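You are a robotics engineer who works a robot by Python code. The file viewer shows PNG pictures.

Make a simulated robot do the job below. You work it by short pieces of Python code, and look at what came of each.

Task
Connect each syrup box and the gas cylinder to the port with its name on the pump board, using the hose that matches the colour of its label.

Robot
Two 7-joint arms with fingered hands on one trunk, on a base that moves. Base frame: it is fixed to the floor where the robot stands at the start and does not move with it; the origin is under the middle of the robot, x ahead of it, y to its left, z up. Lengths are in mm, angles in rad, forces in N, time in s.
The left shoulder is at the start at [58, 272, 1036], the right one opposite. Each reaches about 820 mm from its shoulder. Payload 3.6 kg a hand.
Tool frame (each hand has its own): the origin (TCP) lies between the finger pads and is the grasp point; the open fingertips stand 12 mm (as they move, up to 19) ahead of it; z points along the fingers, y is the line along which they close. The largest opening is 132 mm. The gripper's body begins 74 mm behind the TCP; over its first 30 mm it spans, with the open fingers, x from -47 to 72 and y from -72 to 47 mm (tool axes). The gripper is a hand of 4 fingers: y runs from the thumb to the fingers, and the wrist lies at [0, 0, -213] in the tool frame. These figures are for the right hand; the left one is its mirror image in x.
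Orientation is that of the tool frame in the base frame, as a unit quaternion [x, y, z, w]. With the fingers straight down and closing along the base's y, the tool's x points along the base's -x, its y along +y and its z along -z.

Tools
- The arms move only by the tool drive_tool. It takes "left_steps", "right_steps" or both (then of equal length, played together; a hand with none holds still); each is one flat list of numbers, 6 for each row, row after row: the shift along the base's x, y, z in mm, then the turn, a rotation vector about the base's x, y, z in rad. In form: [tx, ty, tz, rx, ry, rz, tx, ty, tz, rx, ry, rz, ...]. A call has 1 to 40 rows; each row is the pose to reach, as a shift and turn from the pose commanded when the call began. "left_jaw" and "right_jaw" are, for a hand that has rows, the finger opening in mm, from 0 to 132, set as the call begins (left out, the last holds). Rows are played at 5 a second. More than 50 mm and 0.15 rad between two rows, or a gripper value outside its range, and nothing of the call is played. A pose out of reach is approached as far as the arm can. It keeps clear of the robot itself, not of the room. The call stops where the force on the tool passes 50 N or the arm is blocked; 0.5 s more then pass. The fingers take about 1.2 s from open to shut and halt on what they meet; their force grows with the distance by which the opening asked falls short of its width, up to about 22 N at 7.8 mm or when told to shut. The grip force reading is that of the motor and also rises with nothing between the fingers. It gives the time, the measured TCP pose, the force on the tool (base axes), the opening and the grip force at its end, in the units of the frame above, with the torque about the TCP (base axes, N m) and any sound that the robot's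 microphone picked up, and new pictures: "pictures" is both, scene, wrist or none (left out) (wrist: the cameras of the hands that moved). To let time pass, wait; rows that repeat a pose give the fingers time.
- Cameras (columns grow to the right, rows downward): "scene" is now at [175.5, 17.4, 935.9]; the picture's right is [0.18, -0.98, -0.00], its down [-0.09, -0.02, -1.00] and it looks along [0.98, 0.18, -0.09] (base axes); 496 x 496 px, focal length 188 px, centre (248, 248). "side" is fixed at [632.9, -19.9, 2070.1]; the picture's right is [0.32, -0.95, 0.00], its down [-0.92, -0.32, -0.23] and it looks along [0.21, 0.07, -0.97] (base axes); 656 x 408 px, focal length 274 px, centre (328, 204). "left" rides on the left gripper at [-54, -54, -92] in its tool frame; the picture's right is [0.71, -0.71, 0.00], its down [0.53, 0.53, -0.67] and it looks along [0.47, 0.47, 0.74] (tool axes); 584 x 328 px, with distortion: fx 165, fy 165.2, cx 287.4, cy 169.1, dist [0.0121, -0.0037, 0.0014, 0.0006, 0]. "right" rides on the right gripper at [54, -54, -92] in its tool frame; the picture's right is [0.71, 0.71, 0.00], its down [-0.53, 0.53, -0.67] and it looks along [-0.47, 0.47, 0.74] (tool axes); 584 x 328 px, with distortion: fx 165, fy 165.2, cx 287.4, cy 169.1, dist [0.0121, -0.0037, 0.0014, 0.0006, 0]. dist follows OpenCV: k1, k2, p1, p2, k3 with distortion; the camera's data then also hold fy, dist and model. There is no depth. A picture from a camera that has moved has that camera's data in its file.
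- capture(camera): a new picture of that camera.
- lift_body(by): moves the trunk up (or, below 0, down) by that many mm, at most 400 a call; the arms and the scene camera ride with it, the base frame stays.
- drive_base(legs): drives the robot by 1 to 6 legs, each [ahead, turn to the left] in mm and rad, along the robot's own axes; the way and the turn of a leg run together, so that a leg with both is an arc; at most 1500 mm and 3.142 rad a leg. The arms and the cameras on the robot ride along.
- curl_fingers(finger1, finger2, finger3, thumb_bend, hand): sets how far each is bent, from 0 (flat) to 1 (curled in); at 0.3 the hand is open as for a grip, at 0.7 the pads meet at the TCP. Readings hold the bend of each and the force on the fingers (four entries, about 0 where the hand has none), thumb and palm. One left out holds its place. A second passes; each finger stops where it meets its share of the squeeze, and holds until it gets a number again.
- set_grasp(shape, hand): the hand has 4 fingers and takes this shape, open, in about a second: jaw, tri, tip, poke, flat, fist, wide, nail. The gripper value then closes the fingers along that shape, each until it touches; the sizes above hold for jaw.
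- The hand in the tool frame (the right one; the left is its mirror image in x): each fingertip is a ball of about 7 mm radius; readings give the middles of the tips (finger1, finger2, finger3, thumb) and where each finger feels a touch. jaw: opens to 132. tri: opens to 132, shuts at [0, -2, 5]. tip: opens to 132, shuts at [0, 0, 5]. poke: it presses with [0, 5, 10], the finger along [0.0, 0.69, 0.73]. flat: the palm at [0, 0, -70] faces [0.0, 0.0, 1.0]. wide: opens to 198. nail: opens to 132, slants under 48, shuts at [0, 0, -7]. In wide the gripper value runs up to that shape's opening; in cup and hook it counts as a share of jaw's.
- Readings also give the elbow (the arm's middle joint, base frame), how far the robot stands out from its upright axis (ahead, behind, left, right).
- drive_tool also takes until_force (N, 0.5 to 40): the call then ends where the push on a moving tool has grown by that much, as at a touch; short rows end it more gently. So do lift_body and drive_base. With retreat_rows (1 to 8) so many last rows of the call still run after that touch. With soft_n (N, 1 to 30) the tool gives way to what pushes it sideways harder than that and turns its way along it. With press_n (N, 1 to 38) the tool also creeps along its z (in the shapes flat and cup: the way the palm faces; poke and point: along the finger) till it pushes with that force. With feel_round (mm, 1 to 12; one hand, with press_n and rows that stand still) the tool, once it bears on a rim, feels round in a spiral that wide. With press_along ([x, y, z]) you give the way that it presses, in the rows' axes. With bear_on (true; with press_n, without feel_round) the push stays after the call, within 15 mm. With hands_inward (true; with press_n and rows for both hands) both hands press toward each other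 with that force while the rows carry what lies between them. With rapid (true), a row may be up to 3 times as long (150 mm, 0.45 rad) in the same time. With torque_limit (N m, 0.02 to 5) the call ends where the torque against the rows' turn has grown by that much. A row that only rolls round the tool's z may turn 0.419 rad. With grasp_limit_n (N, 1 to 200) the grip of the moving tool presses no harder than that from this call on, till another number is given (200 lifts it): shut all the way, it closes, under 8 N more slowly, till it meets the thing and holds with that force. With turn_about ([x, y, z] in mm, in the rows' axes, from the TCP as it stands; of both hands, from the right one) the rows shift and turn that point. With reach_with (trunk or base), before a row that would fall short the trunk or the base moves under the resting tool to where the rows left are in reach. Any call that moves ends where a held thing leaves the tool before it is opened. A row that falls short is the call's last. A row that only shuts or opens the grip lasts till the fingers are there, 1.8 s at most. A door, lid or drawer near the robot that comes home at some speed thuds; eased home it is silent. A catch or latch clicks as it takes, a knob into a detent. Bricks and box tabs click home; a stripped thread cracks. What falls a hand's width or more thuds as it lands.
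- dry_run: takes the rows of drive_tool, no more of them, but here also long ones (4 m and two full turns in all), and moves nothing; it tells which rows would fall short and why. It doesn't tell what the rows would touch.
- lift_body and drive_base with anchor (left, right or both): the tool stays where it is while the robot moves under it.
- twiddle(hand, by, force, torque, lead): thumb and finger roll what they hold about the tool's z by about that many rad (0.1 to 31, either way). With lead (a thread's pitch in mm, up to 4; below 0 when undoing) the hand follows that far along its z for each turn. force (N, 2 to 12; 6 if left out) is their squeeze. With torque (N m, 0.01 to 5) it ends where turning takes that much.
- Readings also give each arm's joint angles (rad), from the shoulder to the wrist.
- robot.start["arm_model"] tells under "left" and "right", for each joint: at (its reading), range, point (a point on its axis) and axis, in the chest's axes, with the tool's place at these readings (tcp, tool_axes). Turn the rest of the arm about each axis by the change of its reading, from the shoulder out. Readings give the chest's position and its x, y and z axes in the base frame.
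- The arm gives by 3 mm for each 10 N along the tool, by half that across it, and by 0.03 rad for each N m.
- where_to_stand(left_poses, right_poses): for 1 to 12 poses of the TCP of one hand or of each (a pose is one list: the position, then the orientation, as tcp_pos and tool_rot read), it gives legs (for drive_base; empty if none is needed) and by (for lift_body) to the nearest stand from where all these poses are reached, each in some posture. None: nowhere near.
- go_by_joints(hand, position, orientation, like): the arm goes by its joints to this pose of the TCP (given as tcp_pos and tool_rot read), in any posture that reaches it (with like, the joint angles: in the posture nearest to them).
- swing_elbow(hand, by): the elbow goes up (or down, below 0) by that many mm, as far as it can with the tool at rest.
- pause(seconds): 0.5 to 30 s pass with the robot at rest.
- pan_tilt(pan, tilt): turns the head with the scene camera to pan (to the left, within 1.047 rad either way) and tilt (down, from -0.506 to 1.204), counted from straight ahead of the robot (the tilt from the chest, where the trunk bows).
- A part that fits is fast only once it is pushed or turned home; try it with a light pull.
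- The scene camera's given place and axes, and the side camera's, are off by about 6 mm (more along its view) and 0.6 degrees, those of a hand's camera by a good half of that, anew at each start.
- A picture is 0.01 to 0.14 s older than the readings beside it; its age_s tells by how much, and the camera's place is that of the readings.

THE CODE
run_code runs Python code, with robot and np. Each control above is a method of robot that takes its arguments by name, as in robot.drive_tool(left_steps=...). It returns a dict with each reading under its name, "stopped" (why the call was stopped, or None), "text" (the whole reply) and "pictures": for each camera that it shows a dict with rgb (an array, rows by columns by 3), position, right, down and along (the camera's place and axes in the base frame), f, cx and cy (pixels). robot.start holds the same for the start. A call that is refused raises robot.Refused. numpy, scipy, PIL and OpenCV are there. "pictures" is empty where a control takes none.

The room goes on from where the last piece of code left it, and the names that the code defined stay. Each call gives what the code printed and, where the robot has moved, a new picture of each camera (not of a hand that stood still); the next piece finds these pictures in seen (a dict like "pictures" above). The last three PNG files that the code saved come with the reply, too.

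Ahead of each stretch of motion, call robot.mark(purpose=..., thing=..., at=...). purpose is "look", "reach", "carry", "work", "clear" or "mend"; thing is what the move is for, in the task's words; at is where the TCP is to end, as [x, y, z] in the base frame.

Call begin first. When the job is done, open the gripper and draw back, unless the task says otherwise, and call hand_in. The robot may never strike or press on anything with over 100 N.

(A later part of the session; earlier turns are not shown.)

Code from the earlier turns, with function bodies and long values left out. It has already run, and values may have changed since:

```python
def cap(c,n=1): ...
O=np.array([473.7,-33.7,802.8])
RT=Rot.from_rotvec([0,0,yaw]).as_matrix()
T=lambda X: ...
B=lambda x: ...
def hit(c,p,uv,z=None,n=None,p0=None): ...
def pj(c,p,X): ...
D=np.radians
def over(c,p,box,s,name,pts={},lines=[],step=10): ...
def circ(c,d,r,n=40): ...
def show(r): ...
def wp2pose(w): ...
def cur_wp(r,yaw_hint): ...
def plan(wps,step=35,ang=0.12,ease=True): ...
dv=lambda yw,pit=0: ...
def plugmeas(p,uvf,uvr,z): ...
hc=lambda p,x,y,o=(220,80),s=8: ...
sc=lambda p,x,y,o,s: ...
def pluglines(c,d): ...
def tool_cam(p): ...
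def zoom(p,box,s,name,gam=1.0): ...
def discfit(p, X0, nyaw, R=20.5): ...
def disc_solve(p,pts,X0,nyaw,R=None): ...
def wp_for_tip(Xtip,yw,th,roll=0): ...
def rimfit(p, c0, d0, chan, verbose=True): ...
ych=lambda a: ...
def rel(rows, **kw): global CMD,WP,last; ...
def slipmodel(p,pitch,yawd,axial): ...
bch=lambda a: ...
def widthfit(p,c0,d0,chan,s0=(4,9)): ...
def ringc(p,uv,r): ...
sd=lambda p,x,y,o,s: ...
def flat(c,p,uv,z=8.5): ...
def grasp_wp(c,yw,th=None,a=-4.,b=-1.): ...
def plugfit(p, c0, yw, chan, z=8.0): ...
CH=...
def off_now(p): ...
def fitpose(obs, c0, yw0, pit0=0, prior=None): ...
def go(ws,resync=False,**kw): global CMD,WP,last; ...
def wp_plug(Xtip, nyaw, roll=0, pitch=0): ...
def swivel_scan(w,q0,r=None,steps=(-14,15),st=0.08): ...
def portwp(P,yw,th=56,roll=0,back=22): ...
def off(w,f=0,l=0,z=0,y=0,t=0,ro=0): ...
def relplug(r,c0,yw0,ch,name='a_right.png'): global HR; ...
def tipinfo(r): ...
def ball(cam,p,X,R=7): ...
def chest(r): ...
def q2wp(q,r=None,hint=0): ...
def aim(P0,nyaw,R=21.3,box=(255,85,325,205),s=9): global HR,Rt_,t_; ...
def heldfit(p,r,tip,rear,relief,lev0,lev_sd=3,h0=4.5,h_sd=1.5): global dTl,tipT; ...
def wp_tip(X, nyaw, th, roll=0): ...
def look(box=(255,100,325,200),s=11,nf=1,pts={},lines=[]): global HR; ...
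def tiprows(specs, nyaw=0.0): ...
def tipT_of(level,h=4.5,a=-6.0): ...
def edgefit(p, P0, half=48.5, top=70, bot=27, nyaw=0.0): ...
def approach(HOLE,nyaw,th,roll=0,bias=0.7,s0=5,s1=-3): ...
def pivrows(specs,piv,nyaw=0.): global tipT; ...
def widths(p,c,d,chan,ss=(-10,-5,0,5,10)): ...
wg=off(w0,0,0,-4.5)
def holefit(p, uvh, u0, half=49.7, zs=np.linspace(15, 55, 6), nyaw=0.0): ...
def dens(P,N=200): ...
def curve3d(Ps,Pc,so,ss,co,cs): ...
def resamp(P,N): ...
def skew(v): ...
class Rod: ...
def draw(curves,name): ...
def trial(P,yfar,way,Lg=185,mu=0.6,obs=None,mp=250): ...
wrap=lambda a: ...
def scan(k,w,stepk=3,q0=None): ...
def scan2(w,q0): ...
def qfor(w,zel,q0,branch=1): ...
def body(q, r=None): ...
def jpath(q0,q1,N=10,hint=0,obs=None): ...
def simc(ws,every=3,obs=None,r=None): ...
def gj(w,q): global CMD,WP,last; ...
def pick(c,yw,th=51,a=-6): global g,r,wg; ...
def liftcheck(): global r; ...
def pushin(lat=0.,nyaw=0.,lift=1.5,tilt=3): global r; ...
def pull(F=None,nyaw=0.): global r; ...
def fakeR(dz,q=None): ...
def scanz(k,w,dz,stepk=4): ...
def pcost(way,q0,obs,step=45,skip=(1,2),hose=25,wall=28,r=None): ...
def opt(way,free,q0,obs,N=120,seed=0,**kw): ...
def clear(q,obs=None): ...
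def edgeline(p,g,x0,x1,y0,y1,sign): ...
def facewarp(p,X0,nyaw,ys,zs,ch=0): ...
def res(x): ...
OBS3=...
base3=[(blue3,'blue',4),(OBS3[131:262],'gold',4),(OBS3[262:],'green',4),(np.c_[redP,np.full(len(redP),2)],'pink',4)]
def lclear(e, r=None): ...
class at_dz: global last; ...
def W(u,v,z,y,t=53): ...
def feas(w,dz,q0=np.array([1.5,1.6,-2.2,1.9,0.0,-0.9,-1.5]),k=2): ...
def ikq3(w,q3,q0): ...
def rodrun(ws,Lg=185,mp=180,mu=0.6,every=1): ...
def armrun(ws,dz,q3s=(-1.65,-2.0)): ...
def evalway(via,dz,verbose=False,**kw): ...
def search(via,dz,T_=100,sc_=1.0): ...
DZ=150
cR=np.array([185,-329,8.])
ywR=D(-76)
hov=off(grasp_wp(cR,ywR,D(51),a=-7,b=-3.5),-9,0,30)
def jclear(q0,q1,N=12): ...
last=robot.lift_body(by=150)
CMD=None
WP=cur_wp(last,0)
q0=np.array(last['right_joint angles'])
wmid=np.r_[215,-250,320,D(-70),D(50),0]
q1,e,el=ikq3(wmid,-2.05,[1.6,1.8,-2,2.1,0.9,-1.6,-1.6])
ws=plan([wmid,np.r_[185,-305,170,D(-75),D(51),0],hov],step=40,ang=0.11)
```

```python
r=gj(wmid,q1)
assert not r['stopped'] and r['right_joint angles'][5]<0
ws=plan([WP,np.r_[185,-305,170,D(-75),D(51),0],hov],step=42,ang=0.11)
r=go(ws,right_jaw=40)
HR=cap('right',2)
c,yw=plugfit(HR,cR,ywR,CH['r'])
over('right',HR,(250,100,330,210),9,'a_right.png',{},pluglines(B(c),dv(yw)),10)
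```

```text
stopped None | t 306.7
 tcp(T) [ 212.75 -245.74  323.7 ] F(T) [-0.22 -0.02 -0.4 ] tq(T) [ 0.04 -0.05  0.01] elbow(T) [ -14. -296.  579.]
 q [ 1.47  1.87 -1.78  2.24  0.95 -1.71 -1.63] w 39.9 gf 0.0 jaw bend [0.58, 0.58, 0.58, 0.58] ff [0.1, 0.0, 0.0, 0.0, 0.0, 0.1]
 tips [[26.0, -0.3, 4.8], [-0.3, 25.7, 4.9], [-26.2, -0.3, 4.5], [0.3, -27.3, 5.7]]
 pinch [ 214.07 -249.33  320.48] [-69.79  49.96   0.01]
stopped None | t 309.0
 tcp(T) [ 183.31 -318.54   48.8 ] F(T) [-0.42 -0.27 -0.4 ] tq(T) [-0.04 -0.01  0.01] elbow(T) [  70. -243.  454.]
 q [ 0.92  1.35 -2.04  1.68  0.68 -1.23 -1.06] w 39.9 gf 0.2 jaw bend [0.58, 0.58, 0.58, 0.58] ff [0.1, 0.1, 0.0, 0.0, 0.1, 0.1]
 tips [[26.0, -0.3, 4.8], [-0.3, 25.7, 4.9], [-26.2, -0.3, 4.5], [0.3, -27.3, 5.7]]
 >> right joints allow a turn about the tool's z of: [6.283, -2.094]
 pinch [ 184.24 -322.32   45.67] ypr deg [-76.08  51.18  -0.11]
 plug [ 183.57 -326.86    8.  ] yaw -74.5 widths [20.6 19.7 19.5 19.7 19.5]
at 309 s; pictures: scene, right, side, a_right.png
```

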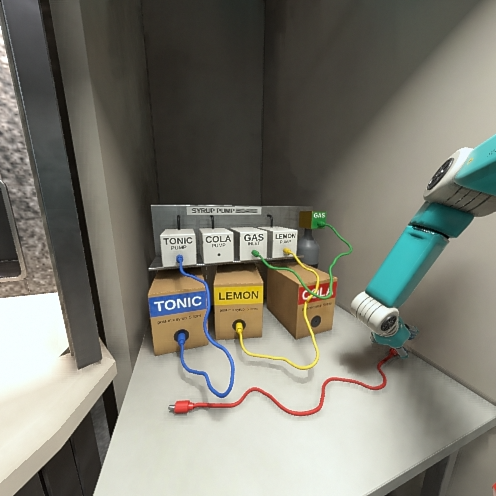

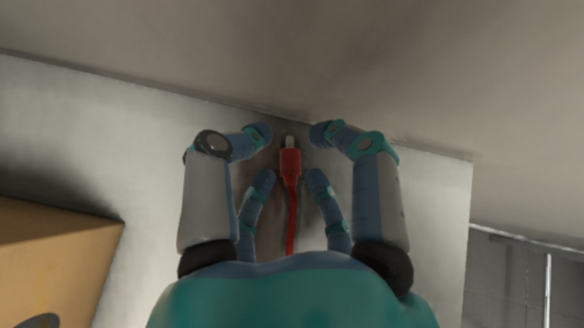

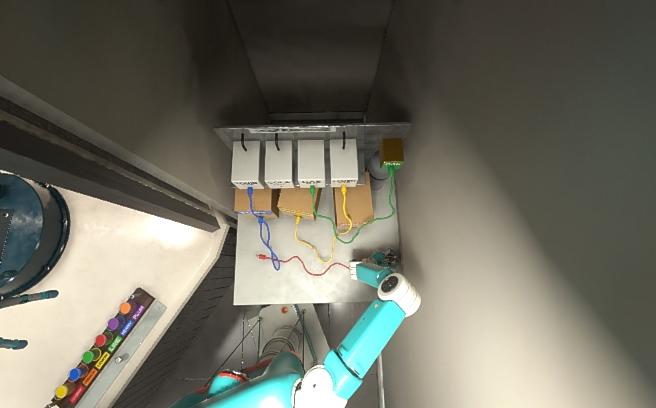

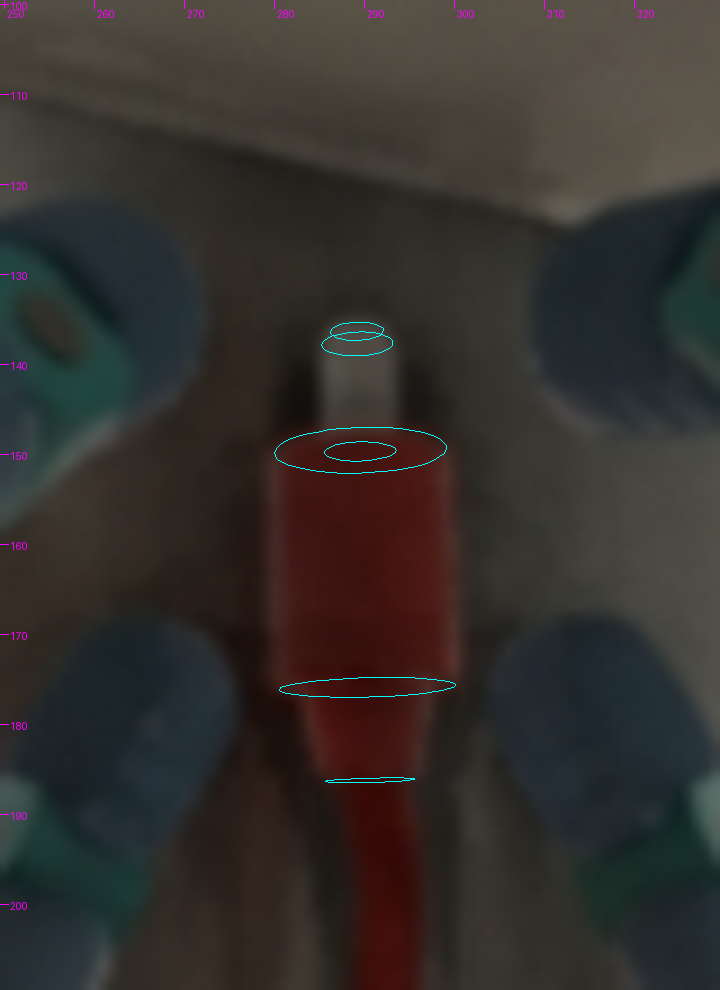

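```python
pick(c,D(-75.0))
```

```text
[ 185.03 -328.87   15.92   -1.31    0.89    0.  ]
stopped None | t 310.0
 tcp(T) [ 183.64 -326.24   28.  ] F(T) [-0.53 -0.55 -0.1 ] tq(T) [-0.01 -0.01  0.  ] elbow(T) [  74. -242.  435.]
 q [ 0.88  1.31 -2.04  1.61  0.67 -1.19 -1.05] w 39.9 gf 0.1 jaw bend [0.58, 0.58, 0.58, 0.58] ff [0.0, 0.1, 0.0, 0.1, 0.0, 0.0]
 tips [[26.0, -0.3, 4.8], [-0.3, 25.7, 4.9], [-26.2, -0.3, 4.5], [0.3, -27.3, 5.7]]
 >> right joints allow a turn about the tool's z of: [6.283, -2.094]
 pinch [ 184.61 -330.01   24.86] ypr deg [-75.47  51.15  -0.15]
stopped stopped in row 7 (right hand): the force on the tool changed by as much as was asked; the commanded pose now lies on the row's line, as far along as the tool got | t 311.8
 tcp(T) [ 184.6 -325.1   21.5] F(T) [-0.73  0.06  2.5 ] tq(T) [ 0.02 -0.01  0.  ] elbow(T) [  74. -239.  432.]
 q [ 0.86  1.29 -2.04  1.58  0.67 -1.18 -1.05] w 39.9 gf 0.1 jaw bend [0.58, 0.59, 0.59, 0.58] ff [0.0, 1.5, 1.5, 0.0, 0.1, 0.0]
 tips [[26.0, -0.3, 4.8], [-0.3, 25.7, 4.9], [-25.3, 0.2, 5.7], [0.3, -27.3, 5.7]]
 >> right_touch: [-, [-4.0, 30.8, 9.2], [-30.9, 4.5, 9.1], -]
 >> right joints allow a turn about the tool's z of: [6.283, -2.094]
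 >> stopped in row 7 (right hand): the force on the tool changed by as much as was asked; the commanded pose now lies on the row's line, as far along as the tool got
 pinch [ 185.57 -328.87   18.36] ypr deg [-75.47  51.05  -0.16]
stopped None | t 312.7
 tcp(T) [ 184.6 -325.1   21.3] F(T) [0.07 1.04 9.3 ] tq(T) [ 0.09 -0.   -0.06] elbow(T) [  74. -239.  432.]
 q [ 0.86  1.29 -2.04  1.58  0.65 -1.18 -1.04] w 39.8 gf 0.1 jaw bend [0.58, 0.59, 0.59, 0.58] ff [0.0, 4.6, 4.6, 0.0, 0.0, 0.0]
 tips [[26.0, -0.3, 4.8], [-0.5, 24.7, 4.8], [-25.5, -0.6, 4.9], [0.3, -27.3, 5.7]]
 >> right_touch: [-, [-4.2, 30.6, 8.0], [-31.0, 3.6, 9.5], -]
 >> right joints allow a turn about the tool's z of: [6.283, -2.094]
 pinch [ 185.62 -328.87   18.17] ypr deg [-74.97  51.23   0.13]
stopped None | t 314.4
 tcp(T) [ 184.57 -324.03   18.9 ] F(T) [0.72 0.8  4.  ] tq(T) [-0.06 -0.02 -0.01] elbow(T) [  74. -238.  428.]
 q [ 0.86  1.28 -2.04  1.58  0.66 -1.18 -1.04] w 15.8 gf 15.7 jaw bend [0.71, 0.63, 0.63, 0.67] ff [12.0, 18.8, 21.0, 0.0, 0.0, 0.0]
 tips [[6.9, 0.3, 1.4], [0.4, 18.2, 6.9], [-18.4, -0.5, 4.8], [-0.5, -6.2, 1.2]]
 >> right_mean force: [-0.87, 0.58, 5.22]
 >> right_touch: [[5.2, 0.5, 4.5], [-1.4, 16.5, 5.2], [-16.4, 2.2, 6.2], -]
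 >> right joints allow a turn about the tool's z of: [6.283, -2.094]
 pinch [ 185.59 -327.79   15.77] ypr deg [-74.88  51.24  -0.04]
 tips x',y',z [[4.7, 5.1, 1.4], [-12.6, 13.2, 6.9], [-12.7, -13.4, 4.8], [4.0, -4.7, 1.2]] lower dist 26.6
at 314 s; pictures: scene, right, side, a_right.png
```

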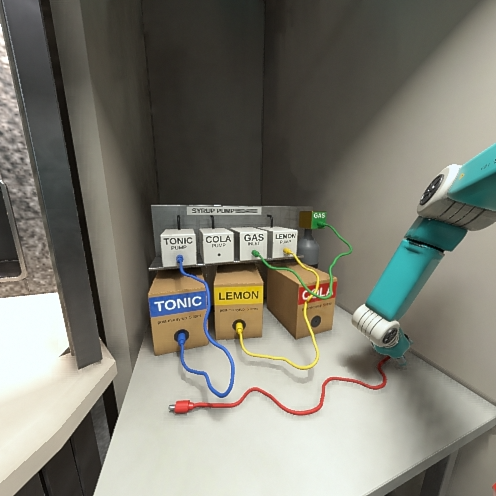

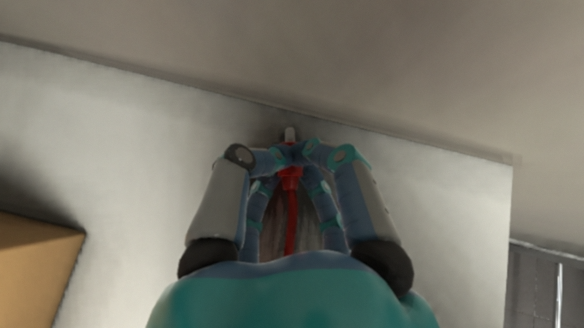

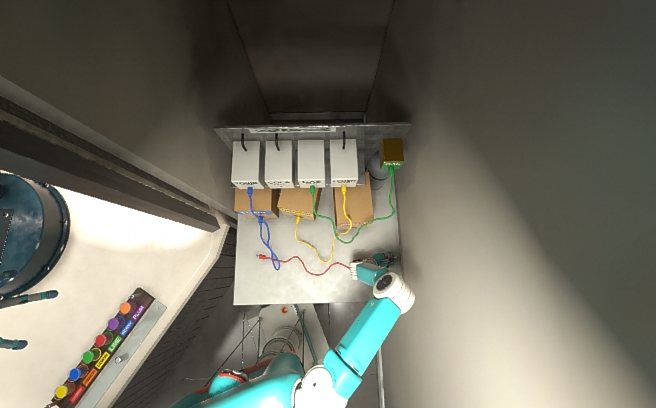

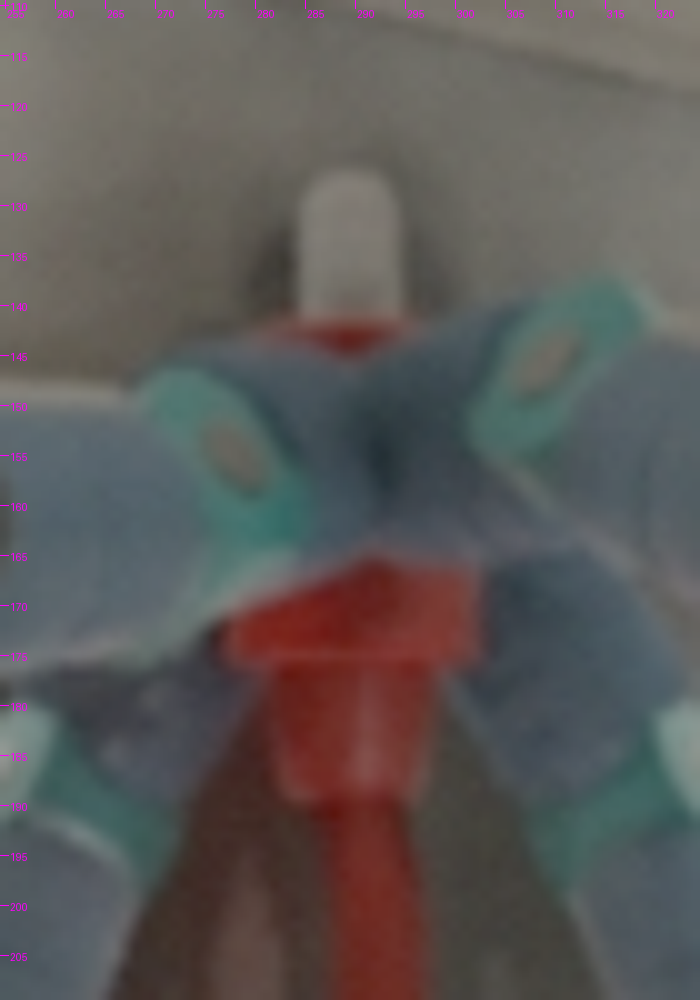

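```python
P=np.array([325,-161,46.]); nyaw=D(3.5)
tipT,dTl=tipT_of(55,h=3,a=-8); OFF=0
wpre=wp_tip(B(P-15*np.array([np.cos(nyaw),np.sin(nyaw),0])+[0,0,5]),nyaw,D(56)); print(wpre)
way=[off(wg,0,0,12),W(195,-320,55,-45,54),W(222,-285,60,-5,55),W(240,-205,46,8,55),off(wpre,-22,-3,-2),wpre]
ws=plan(way,step=30,ang=0.11); simc(ws,1,OBS3)
rd=rodrun([wg]+list(ws)+[W(311,-161,46,4,56)]); print(rd.end())
S=seen['side']; Sn=seen['scene']
over('side',S,(290,160,420,270),9,'s.png',{},[B(np.array(b[0])) for b in base3[1:3]],10)
over('scene',Sn,(240,210,380,380),6,'c.png',{},[B(np.array(b[0])) for b in base3[1:3]],10)
```

```text
[ 283.43 -163.54   58.27    0.06    0.98    0.  ]
0 [ 186. -329.   30.] [ 0.88  1.32 -2.05  1.64  0.61 -1.19 -1.05] err0.000 el [  71. -242.  439.] {'hose': 66, 'box': 108, 'wall': 38, 'table': 35}
1 [ 188. -328.   41.] [ 0.89  1.36 -2.08  1.71  0.5  -1.2  -1.05] err0.000 el [  66. -249.  449.] {'hose': 81, 'box': 114, 'wall': 38, 'table': 45}
2 [ 190. -327.   51.] [ 0.9   1.4  -2.11  1.77  0.38 -1.21 -1.05] err0.000 el [  60. -256.  458.] {'hose': 96, 'box': 117, 'wall': 40, 'table': 54}
3 [ 192. -325.   59.] [ 0.9   1.44 -2.13  1.82  0.26 -1.21 -1.06] err0.000 el [  54. -262.  465.] {'hose': 111, 'box': 118, 'wall': 41, 'table': 61}
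4 [ 195. -323.   65.] [ 0.9   1.47 -2.16  1.85  0.14 -1.19 -1.06] err0.000 el [  48. -268.  471.] {'hose': 117, 'box': 117, 'wall': 43, 'table': 66}
5 [ 198. -321.   67.] [ 0.89  1.49 -2.18  1.86  0.02 -1.17 -1.06] err0.000 el [  43. -272.  474.] {'hose': 120, 'box': 116, 'wall': 43, 'table': 68}
6 [ 201. -319.   69.] [ 0.88  1.51 -2.2   1.87 -0.11 -1.14 -1.06] err0.000 el [  38. -276.  477.] {'hose': 123, 'box': 115, 'wall': 39, 'table': 69}
7 [ 204. -315.   70.] [ 0.87  1.53 -2.21  1.86 -0.23 -1.11 -1.05] err0.000 el [  33. -280.  479.] {'hose': 126, 'box': 112, 'wall': 36, 'table': 70}
8 [ 208. -311.   71.] [ 0.86  1.54 -2.23  1.85 -0.36 -1.07 -1.04] err0.000 el [  29. -283.  481.] {'hose': 128, 'box': 109, 'wall': 33, 'table': 70}
9 [ 212. -306.   71.] [ 0.85  1.55 -2.24  1.83 -0.48 -1.04 -1.02] err0.000 el [  26. -285.  483.] {'hose': 129, 'box': 105, 'wall': 31, 'table': 71}
10 [ 217. -299.   72.] [ 0.84  1.56 -2.25  1.8  -0.6  -1.   -1.  ] err0.000 el [  24. -287.  484.] {'hose': 128, 'box': 99, 'wall': 29, 'table': 71}
11 [ 222. -290.   72.] [ 0.83  1.57 -2.25  1.78 -0.73 -0.97 -0.98] err0.000 el [  23. -288.  485.] {'hose': 125, 'box': 90, 'wall': 28, 'table': 72}
12 [ 228. -274.   71.] [ 0.84  1.56 -2.25  1.76 -0.83 -0.94 -0.96] err0.000 el [  24. -287.  483.] {'hose': 113, 'box': 79, 'wall': 29, 'table': 70}
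13 [ 233. -247.   65.] [ 0.85  1.53 -2.25  1.75 -0.89 -0.93 -0.98] err0.000 el [  30. -282.  477.] {'hose': 91, 'box': 67, 'wall': 34, 'table': 64}
14 [ 238. -220.   60.] [ 0.86  1.49 -2.25  1.76 -0.89 -0.93 -1.03] err0.000 el [  38. -276.  471.] {'hose': 68, 'box': 61, 'wall': 39, 'table': 59}
15 [ 246. -193.   57.] [ 0.89  1.45 -2.23  1.79 -0.8  -0.95 -1.1 ] err0.000 el [  48. -267.  466.] {'hose': 43, 'box': 53, 'wall': 48, 'table': 57}
16 [ 260. -169.   56.] [ 0.92  1.39 -2.2   1.81 -0.64 -1.   -1.19] err0.000 el [  61. -255.  457.] {'hose': 17, 'box': 39, 'wall': 60, 'table': 54}
17 [ 276. -164.   57.] [ 0.94  1.38 -2.19  1.78 -0.62 -0.96 -1.19] err0.000 el [  66. -250.  457.] {'hose': 3, 'box': 23, 'wall': 64, 'table': 56}
18 [ 283. -164.   58.] [ 0.95  1.37 -2.19  1.77 -0.61 -0.94 -1.19] err0.000 el [  68. -248.  458.] {'hose': -2, 'box': 16, 'wall': 66, 'table': 56}
[198. 223.   6.  56.   3.]
Traceback (most recent call last):
  File "code191", line 8, in <module>
    over('side',S,(290,160,420,270),9,'s.png',{},[B(np.array(b[0])) for b in base3[1:3]],10)
                                                  ~^^^^^^^^^^^^^^^^
  File "code6", line 8, in <lambda>
    B=lambda x:O+RT@np.array(x,float)
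                 ~~^~~~~~~~~~~~~~~~~~
ValueError: matmul: Input operand 1 has a mismatch in its core dimension 0, with gufunc signature (n?,k),(k,m?)->(n?,m?) (size 131 is different from 3)
at 314 s; pictures: none, as the robot has not moved
```

```python
Bs=lambda X:O+np.array(X,float)@RT.T
over('side',S,(290,160,420,270),9,'s.png',{},[Bs(b[0]) for b in base3[1:3]],10)
over('scene',Sn,(240,210,380,380),6,'c.png',{},[Bs(b[0]) for b in base3[1:3]],10)
```

```text
at 314 s; pictures: s.png, c.png
```

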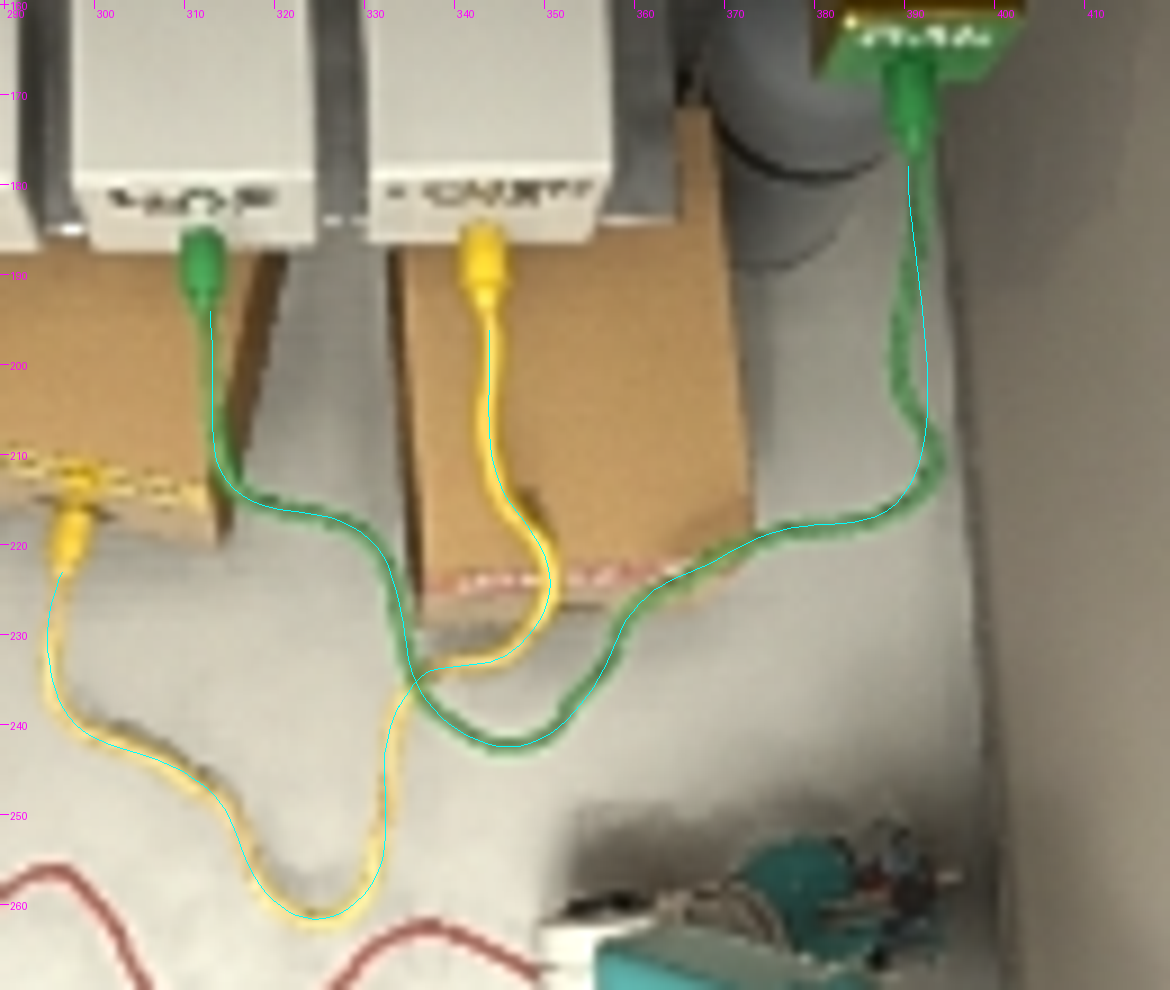

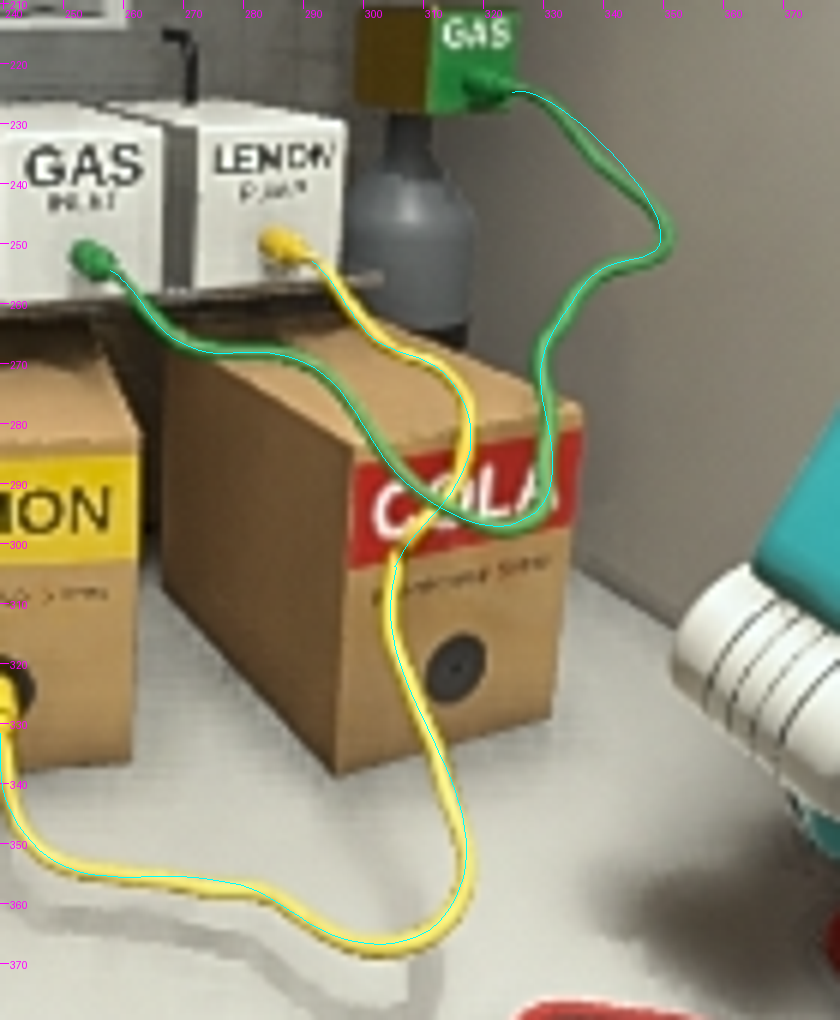

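```python
robot.mark(purpose='carry',thing='red hose plug to the COLA box',at=[float(x) for x in wp2pose(wpre)[0]])
liftcheck()
way=[off(wg,0,0,12),W(195,-320,45,-45,54),W(220,-282,46,-7,55),W(238,-205,32,6,55),off(wpre,-18,-3,-18),wpre]
r=go(plan(way,step=30,ang=0.11)); tipinfo(r)
look(box=(245,90,335,210),s=9)
```

```text
stopped None | t 315.5
 tcp(T) [ 184.64 -325.01   30.5 ] F(T) [ 0.08  0.5  -0.2 ] tq(T) [-0.05 -0.04  0.03] elbow(T) [  74. -240.  436.]
 q [ 0.87  1.31 -2.04  1.62  0.65 -1.19 -1.05] w 15.6 gf 16.3 jaw bend [0.72, 0.63, 0.63, 0.67] ff [0.0, 19.5, 19.9, 0.1, 0.0, 0.0]
 tips [[6.0, 0.6, 0.8], [0.4, 18.2, 6.9], [-18.4, -0.5, 4.8], [-0.5, -6.2, 1.2]]
 >> right_touch: [-, [-1.2, 14.9, 5.2], [-16.5, 2.5, 4.7], -]
 >> right joints allow a turn about the tool's z of: [6.283, -2.094]
 pinch [ 185.63 -328.76   27.35] ypr deg [-75.    51.01  -0.13]
 tips x',y',z [[3.8, 4.7, 0.8], [-12.6, 13.2, 6.9], [-12.7, -13.4, 4.8], [4.0, -4.7, 1.2]] lower dist 26.6
stopped None | t 319.8
 tcp(T) [ 279.07 -164.15   61.4 ] F(T) [-0.42  0.58  0.5 ] tq(T) [-0.03  0.    0.  ] elbow(T) [  53. -262.  454.]
 q [ 0.85  1.42 -2.04  1.78 -0.62 -0.9  -1.26] w 15.6 gf 16.0 jaw bend [0.72, 0.63, 0.63, 0.67] ff [0.1, 19.4, 19.5, 0.0, 0.0, 0.0]
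 tips [[6.0, 0.6, 0.8], [0.4, 18.2, 6.9], [-18.4, -0.5, 4.8], [-0.5, -6.2, 1.2]]
 >> right_touch: [-, [-2.4, 14.9, 5.1], [-16.1, 1.8, 4.7], -]
 >> right joints allow a turn about the tool's z of: [6.283, -1.92]
 pinch [ 283.21 -163.86   58.6 ] ypr deg [ 3.87 55.96  0.03]
 tips x',y',z [[3.8, 4.7, 0.8], [-12.6, 13.2, 6.9], [-12.7, -13.4, 4.8], [4.0, -4.7, 1.2]] lower dist 26.6
at 320 s; pictures: scene, right, side, a_right.png
```

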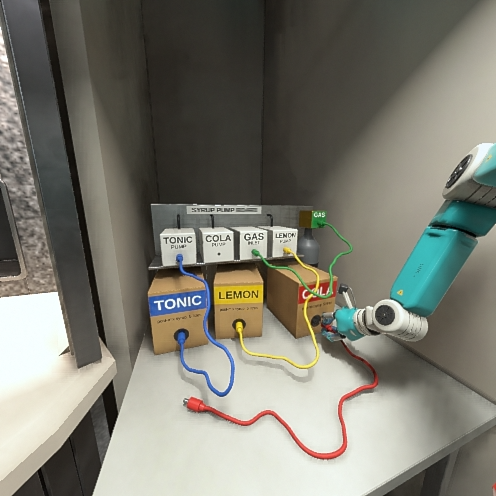

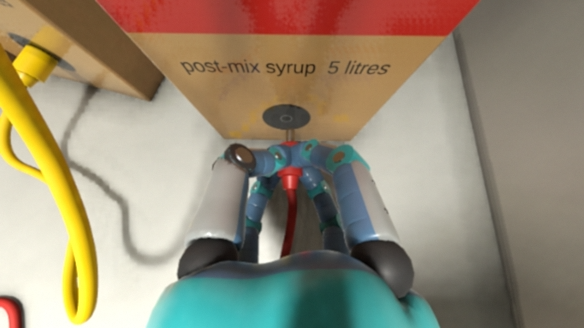

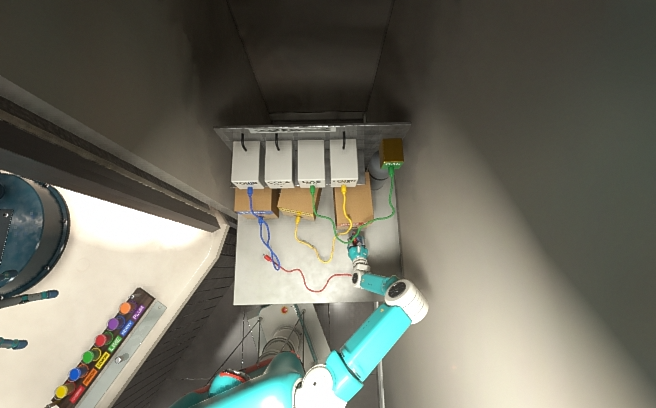

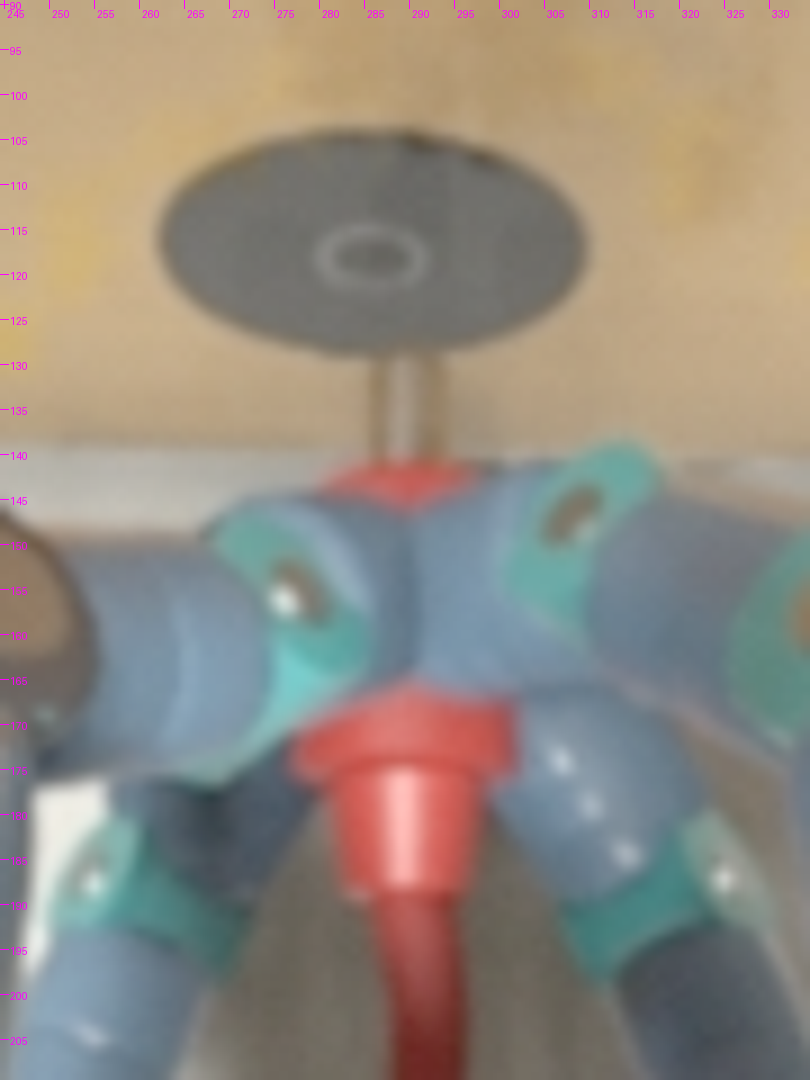

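```python
q2=dict(HR); a=HR['rgb'].astype(float); q2['rgb']=np.clip((a-15)*2.2,0,255).astype(np.uint8)
over('right',q2,(270,108,310,148),24,'z.png',{},[],5)
```

```text
at 320 s; pictures: z.png
```

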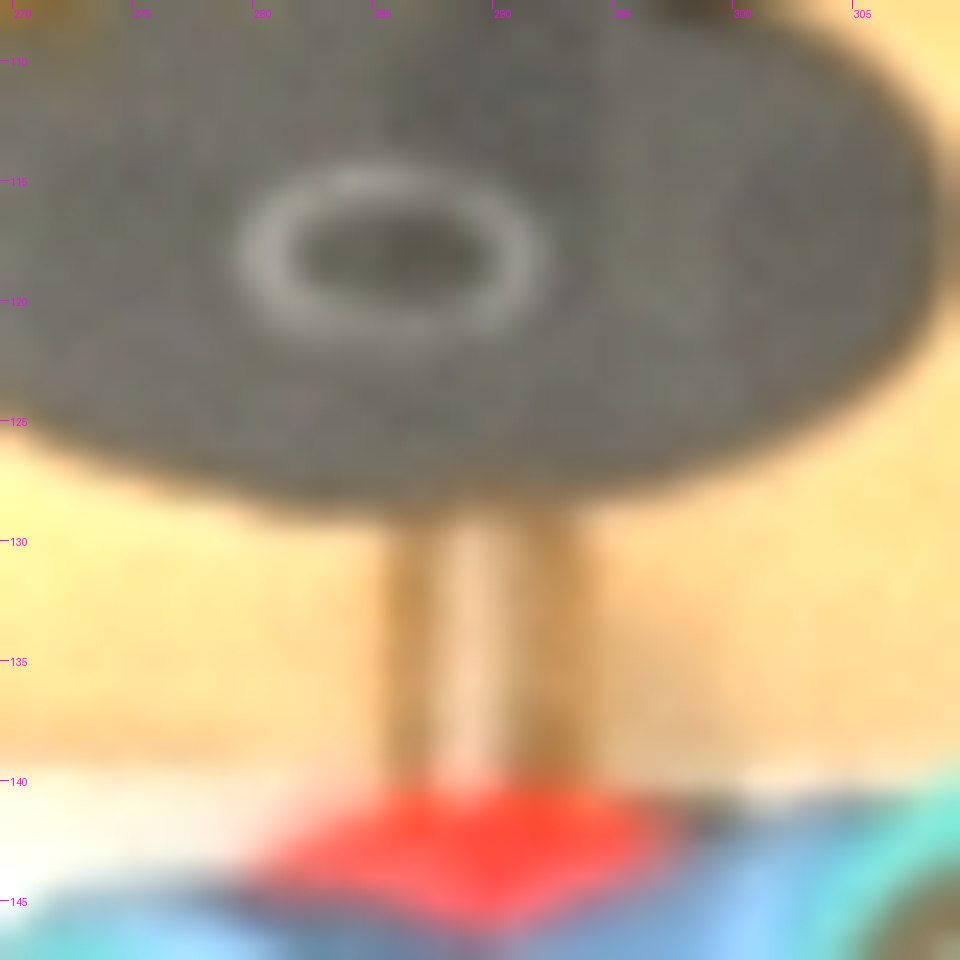

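```python
X0=hit('right',HR,(286.3,118.6),n=dv(nyaw),p0=B(P))
pts=discfit(HR,X0,nyaw,21.3); pts=pts[~((abs(pts[:,0]-290.4)<6)&(pts[:,1]>122))]
for ny in (1.5,3.5,5.5):
    x,sd_=disc_solve(HR,pts,X0,D(ny),R=21.3); print(ny,T(x[:3]),sd_,pj('right',HR,x[:3]))
x,_=disc_solve(HR,pts,X0,nyaw,R=21.3); H0=x[:3]
print('ring',ringc(HR,(286.3,118.6),7))
# face direction from the label's lower edge and the box's foot
for nm,(a_,b_) in dict(label=((130,33),(447,36)),foot=((224,139),(350,141))).items():
    pass
g_=HR['rgb'].astype(float); e=[]
for xx in range(150,430,14):
    col=(g_[20:48,xx-2:xx+3,1]).mean(1); gr=np.gradient(col); i=np.argmax(gr); w=np.clip(gr-gr[i]*.3,0,None); w[:max(i-3,0)]=0; w[i+4:]=0; e.append((xx+.5,20.5+(w*np.arange(len(w))).sum()/w.sum()))
E=np.array([T(hit('right',HR,u,z=B([0,0,125])[2])) for u in e]); k=np.polyfit(E[:,1],E[:,0],1); print('label edge yaw',-np.degrees(np.arctan(k[0])),np.polyval(k,-161))
c_,d_=heldfit(HR,r,(290.3,127.9),(289.9,175.2),(289.8,189.1),53,lev_sd=1.5,h0=2.7,h_sd=1.5)
q2=dict(HR); q2['rgb']=(255*(HR['rgb']/255.)**0.6).astype(np.uint8)
over('right',q2,(255,95,325,200),10,'a_right.png',{'h':H0},pluglines(c_,d_)+[circ(H0,dv(nyaw),21.3),circ(H0,dv(nyaw),5.25)],5)
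```

```text
1.5 [ 324.04 -158.95   45.37] 0.9361086704087233 [[286.33 118.86]]
3.5 [ 324.23 -159.07   45.11] 0.8973361748809798 [[286.49 118.82]]
5.5 [ 324.28 -159.22   45.22] 2.3184139413658422 [[286.66 118.72]]
ring [284.25 118.4 ]
label edge yaw 2.531798930888742 315.9220714576431
 centre [ 284.32 -164.72   51.51] yaw 3.2 pitch 2.8 sd [0.39 0.23 1.07 0.57 1.25] res [-0.  -0.2  0.   1.1 -0.  -1.1  0.1  0.2]
 tipT [ 7.05 -7.82 32.16] level 53.25413588519617 pinch a -7.669430811764379 tip(T) [ 311.5  -163.22   52.83]
at 320 s; pictures: a_right.png
```

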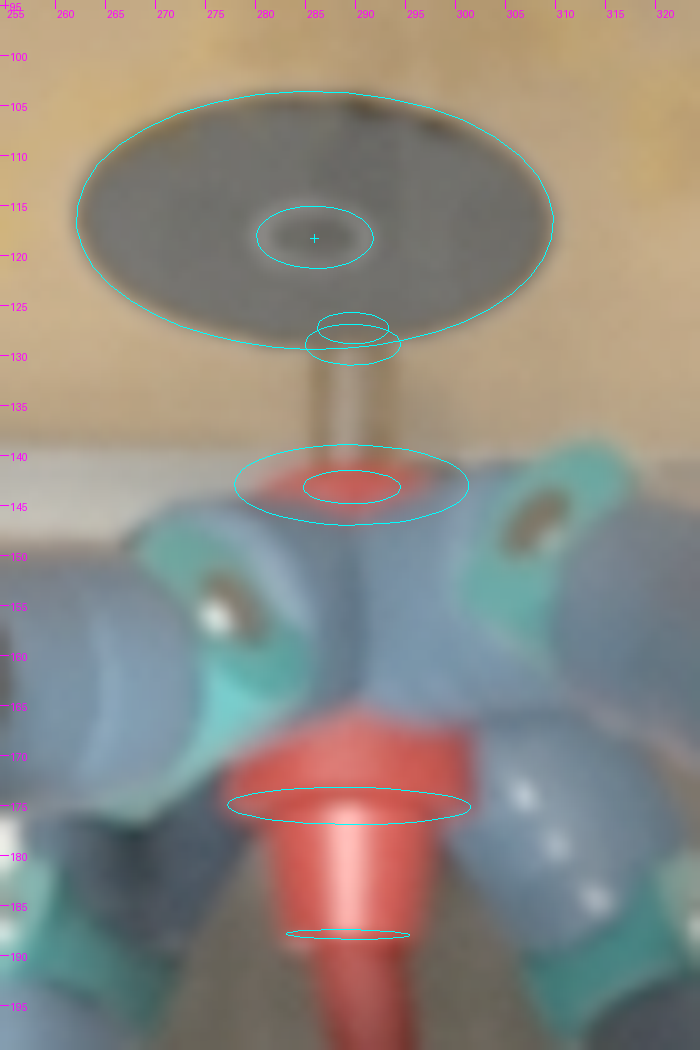

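```python
nyaw=D(2.9); HOLE=B([324.2,-159.0,45.25]); n=dv(nyaw); OFF=CMD[0]-tool_cam(HR)[0]; print(OFF)
wa_=approach(HOLE,nyaw,D(56),bias=0.8,s0=4.5,s1=-3.5); print(np.array(wa_)[[0,-1]])
robot.mark(purpose='work',thing='red hose plug into the COLA box',at=[float(x) for x in wp2pose(off(wa_[-1],12,0,3))[0]])
r=go(plan([WP,wa_[0]],step=6,ang=0.05,ease=False))
r=go(wa_[1:],until_force=2.5); tipinfo(r)
look(box=(270,112,310,150),s=25)
```

```text
[-0.54  2.13 -1.01]
ray [ 1.    0.07 -1.88]
[[ 291.64 -159.48   59.95    0.06    0.98    0.  ]
 [ 299.62 -158.91   44.94    0.06    0.98    0.  ]]
stopped None | t 320.7
 tcp(T) [ 286.82 -160.52   64.  ] F(T) [-0.28  0.1  -0.4 ] tq(T) [-0.   -0.01 -0.02] elbow(T) [  55. -260.  454.]
 q [ 0.87  1.42 -2.04  1.77 -0.6  -0.89 -1.28] w 15.6 gf 16.9 jaw bend [0.72, 0.63, 0.63, 0.67] ff [0.0, 19.5, 19.5, 0.0, 0.0, 0.0]
 tips [[6.0, 0.6, 0.8], [0.4, 18.2, 6.9], [-18.4, -0.5, 4.8], [-0.5, -6.2, 1.2]]
 >> right_touch: [-, [-2.3, 15.4, 4.8], [-16.0, 2.3, 5.1], -]
 >> right joints allow a turn about the tool's z of: [6.283, -1.92]
 pinch [ 290.96 -160.24   61.2 ] ypr deg [ 3.87 55.96  0.03]
stopped stopped in row 6 (right hand): the force on the tool changed by as much as was asked; the commanded pose now lies on the row's line, as far along as the tool got | t 322.4
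 tcp(T) [ 291.69 -160.63   55.9 ] F(T) [-1.53 -0.39  1.8 ] tq(T) [ 0.01 -0.05  0.01] elbow(T) [  58. -255.  446.]
 q [ 0.85  1.39 -2.03  1.74 -0.6  -0.88 -1.26] w 15.9 gf 16.0 jaw bend [0.72, 0.63, 0.63, 0.67] ff [0.0, 19.6, 19.9, 0.1, 0.0, 0.0]
 tips [[6.0, 0.6, 0.8], [0.4, 18.2, 6.9], [-18.4, -0.5, 4.8], [-0.5, -6.2, 1.2]]
 >> right_touch: [-, [-3.2, 14.5, 5.4], [-16.1, 2.1, 5.3], -]
 >> right joints allow a turn about the tool's z of: [6.283, -1.92]
 >> stopped in row 6 (right hand): the force on the tool changed by as much as was asked; the commanded pose now lies on the row's line, as far along as the tool got
 pinch [ 295.83 -160.35   53.1 ] ypr deg [ 3.87 55.96  0.03]
 tips x',y',z [[3.8, 4.7, 0.8], [-12.6, 13.2, 6.9], [-12.7, -13.4, 4.8], [4.0, -4.7, 1.2]] lower dist 26.6
at 322 s; pictures: scene, right, side, a_right.png
```

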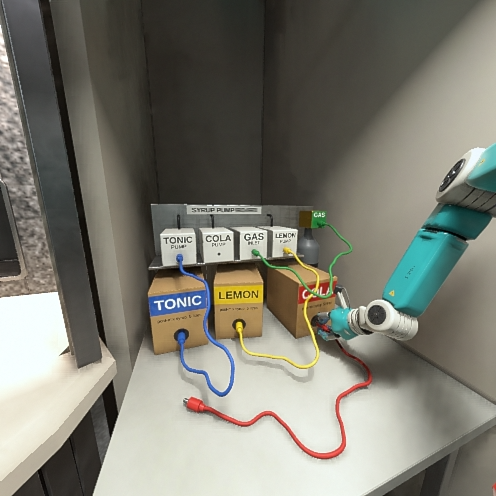

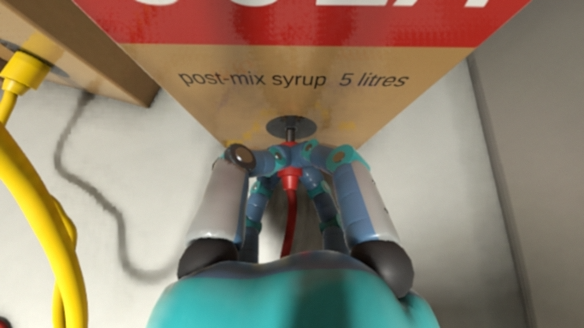

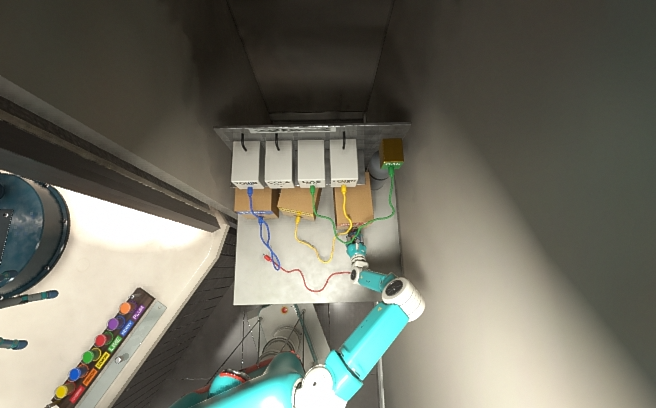

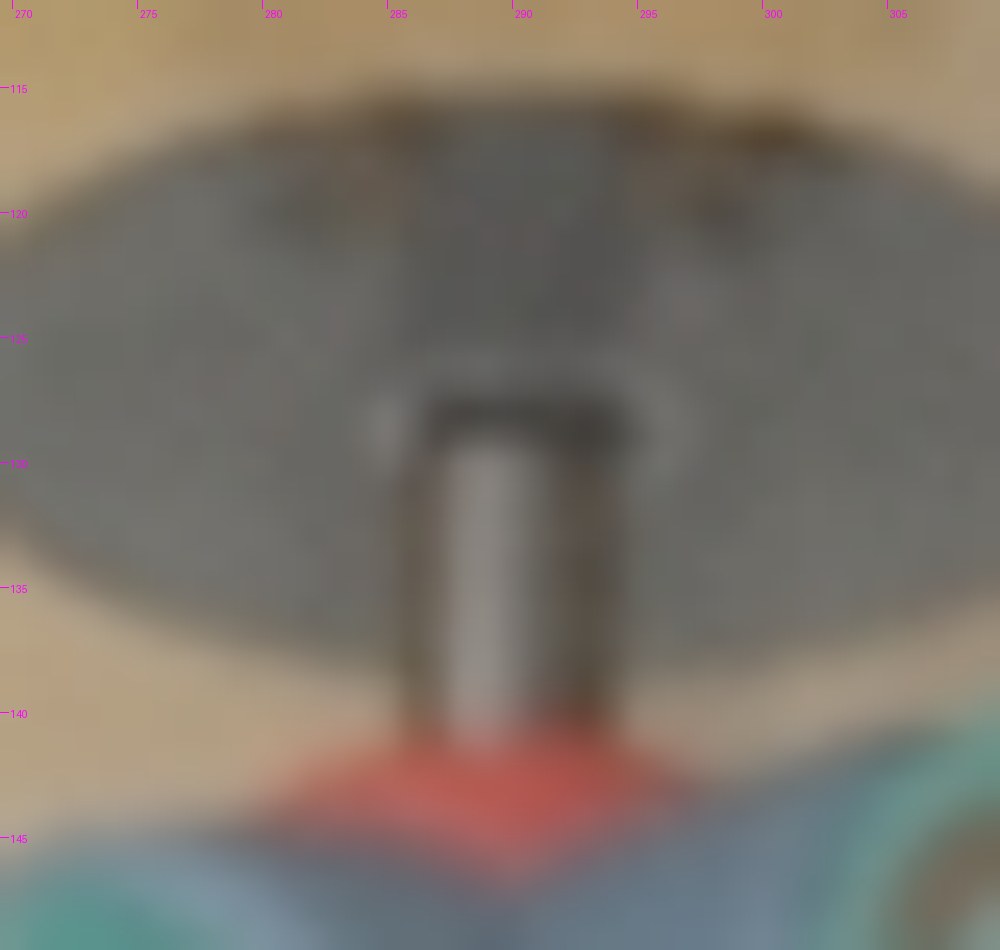

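```python
pushin(-0.3,nyaw)
```

```text
stopped None | t 324.1
 tcp(T) [ 297.13 -159.77   57.5 ] F(T) [-5.22  0.02  2.1 ] tq(T) [ 0.01 -0.05 -0.01] elbow(T) [  60. -254.  449.]
 q [ 0.86  1.39 -2.02  1.72 -0.6  -0.86 -1.26] w 16.0 gf 15.5 jaw bend [0.72, 0.63, 0.63, 0.67] ff [0.1, 19.6, 19.8, 0.0, 0.0, 0.1]
 tips [[6.0, 0.6, 0.8], [0.4, 18.2, 6.9], [-18.4, -0.5, 4.8], [-0.5, -6.2, 1.2]]
 >> right_mean force: [-4.39, -2.34, 2.42]
 >> right_touch: [-, [-2.3, 15.4, 4.6], [-16.3, 2.2, 4.9], -]
 >> right joints allow a turn about the tool's z of: [6.283, -1.92]
 pinch [ 301.27 -159.49   54.7 ] ypr [ 3.87 55.96  0.03]
 tips x',y',z [[3.8, 4.7, 0.8], [-12.6, 13.2, 6.9], [-12.7, -13.4, 4.8], [4.0, -4.7, 1.2]] lower dist 26.6
advance 5.476649523600121
stopped None | t 326.6
 tcp(T) [ 306.59 -158.17   58.1 ] F(T) [-13.31  -0.49   1.8 ] tq(T) [-0.03  0.12 -0.02] elbow(T) [  60. -250.  447.]
 q [ 0.85  1.37 -2.01  1.69 -0.62 -0.87 -1.24] w 16.1 gf 22.0 jaw bend [0.72, 0.63, 0.63, 0.67] ff [0.0, 24.3, 25.2, 0.0, 0.0, 0.1]
 tips [[6.0, 0.6, 0.8], [-0.3, 18.2, 5.4], [-18.4, -0.5, 4.8], [0.7, -4.5, 0.9]]
 >> right_mean force: [-11.92, -5.25, 1.72]
 >> right_touch: [-, [-2.3, 15.0, 5.1], [-16.1, 2.5, 5.2], -]
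 >> right joints allow a turn about the tool's z of: [6.283, -2.094]
 >> heard: snap
 pinch [ 310.82 -157.88   55.45] ypr [ 3.81 58.05  0.07]
 tips x',y',z [[3.8, 4.7, 0.8], [-13.1, 12.7, 5.4], [-12.7, -13.4, 4.8], [3.7, -2.7, 0.9]] lower dist 26.0
at 327 s; pictures: scene, right, side, a_right.png
```

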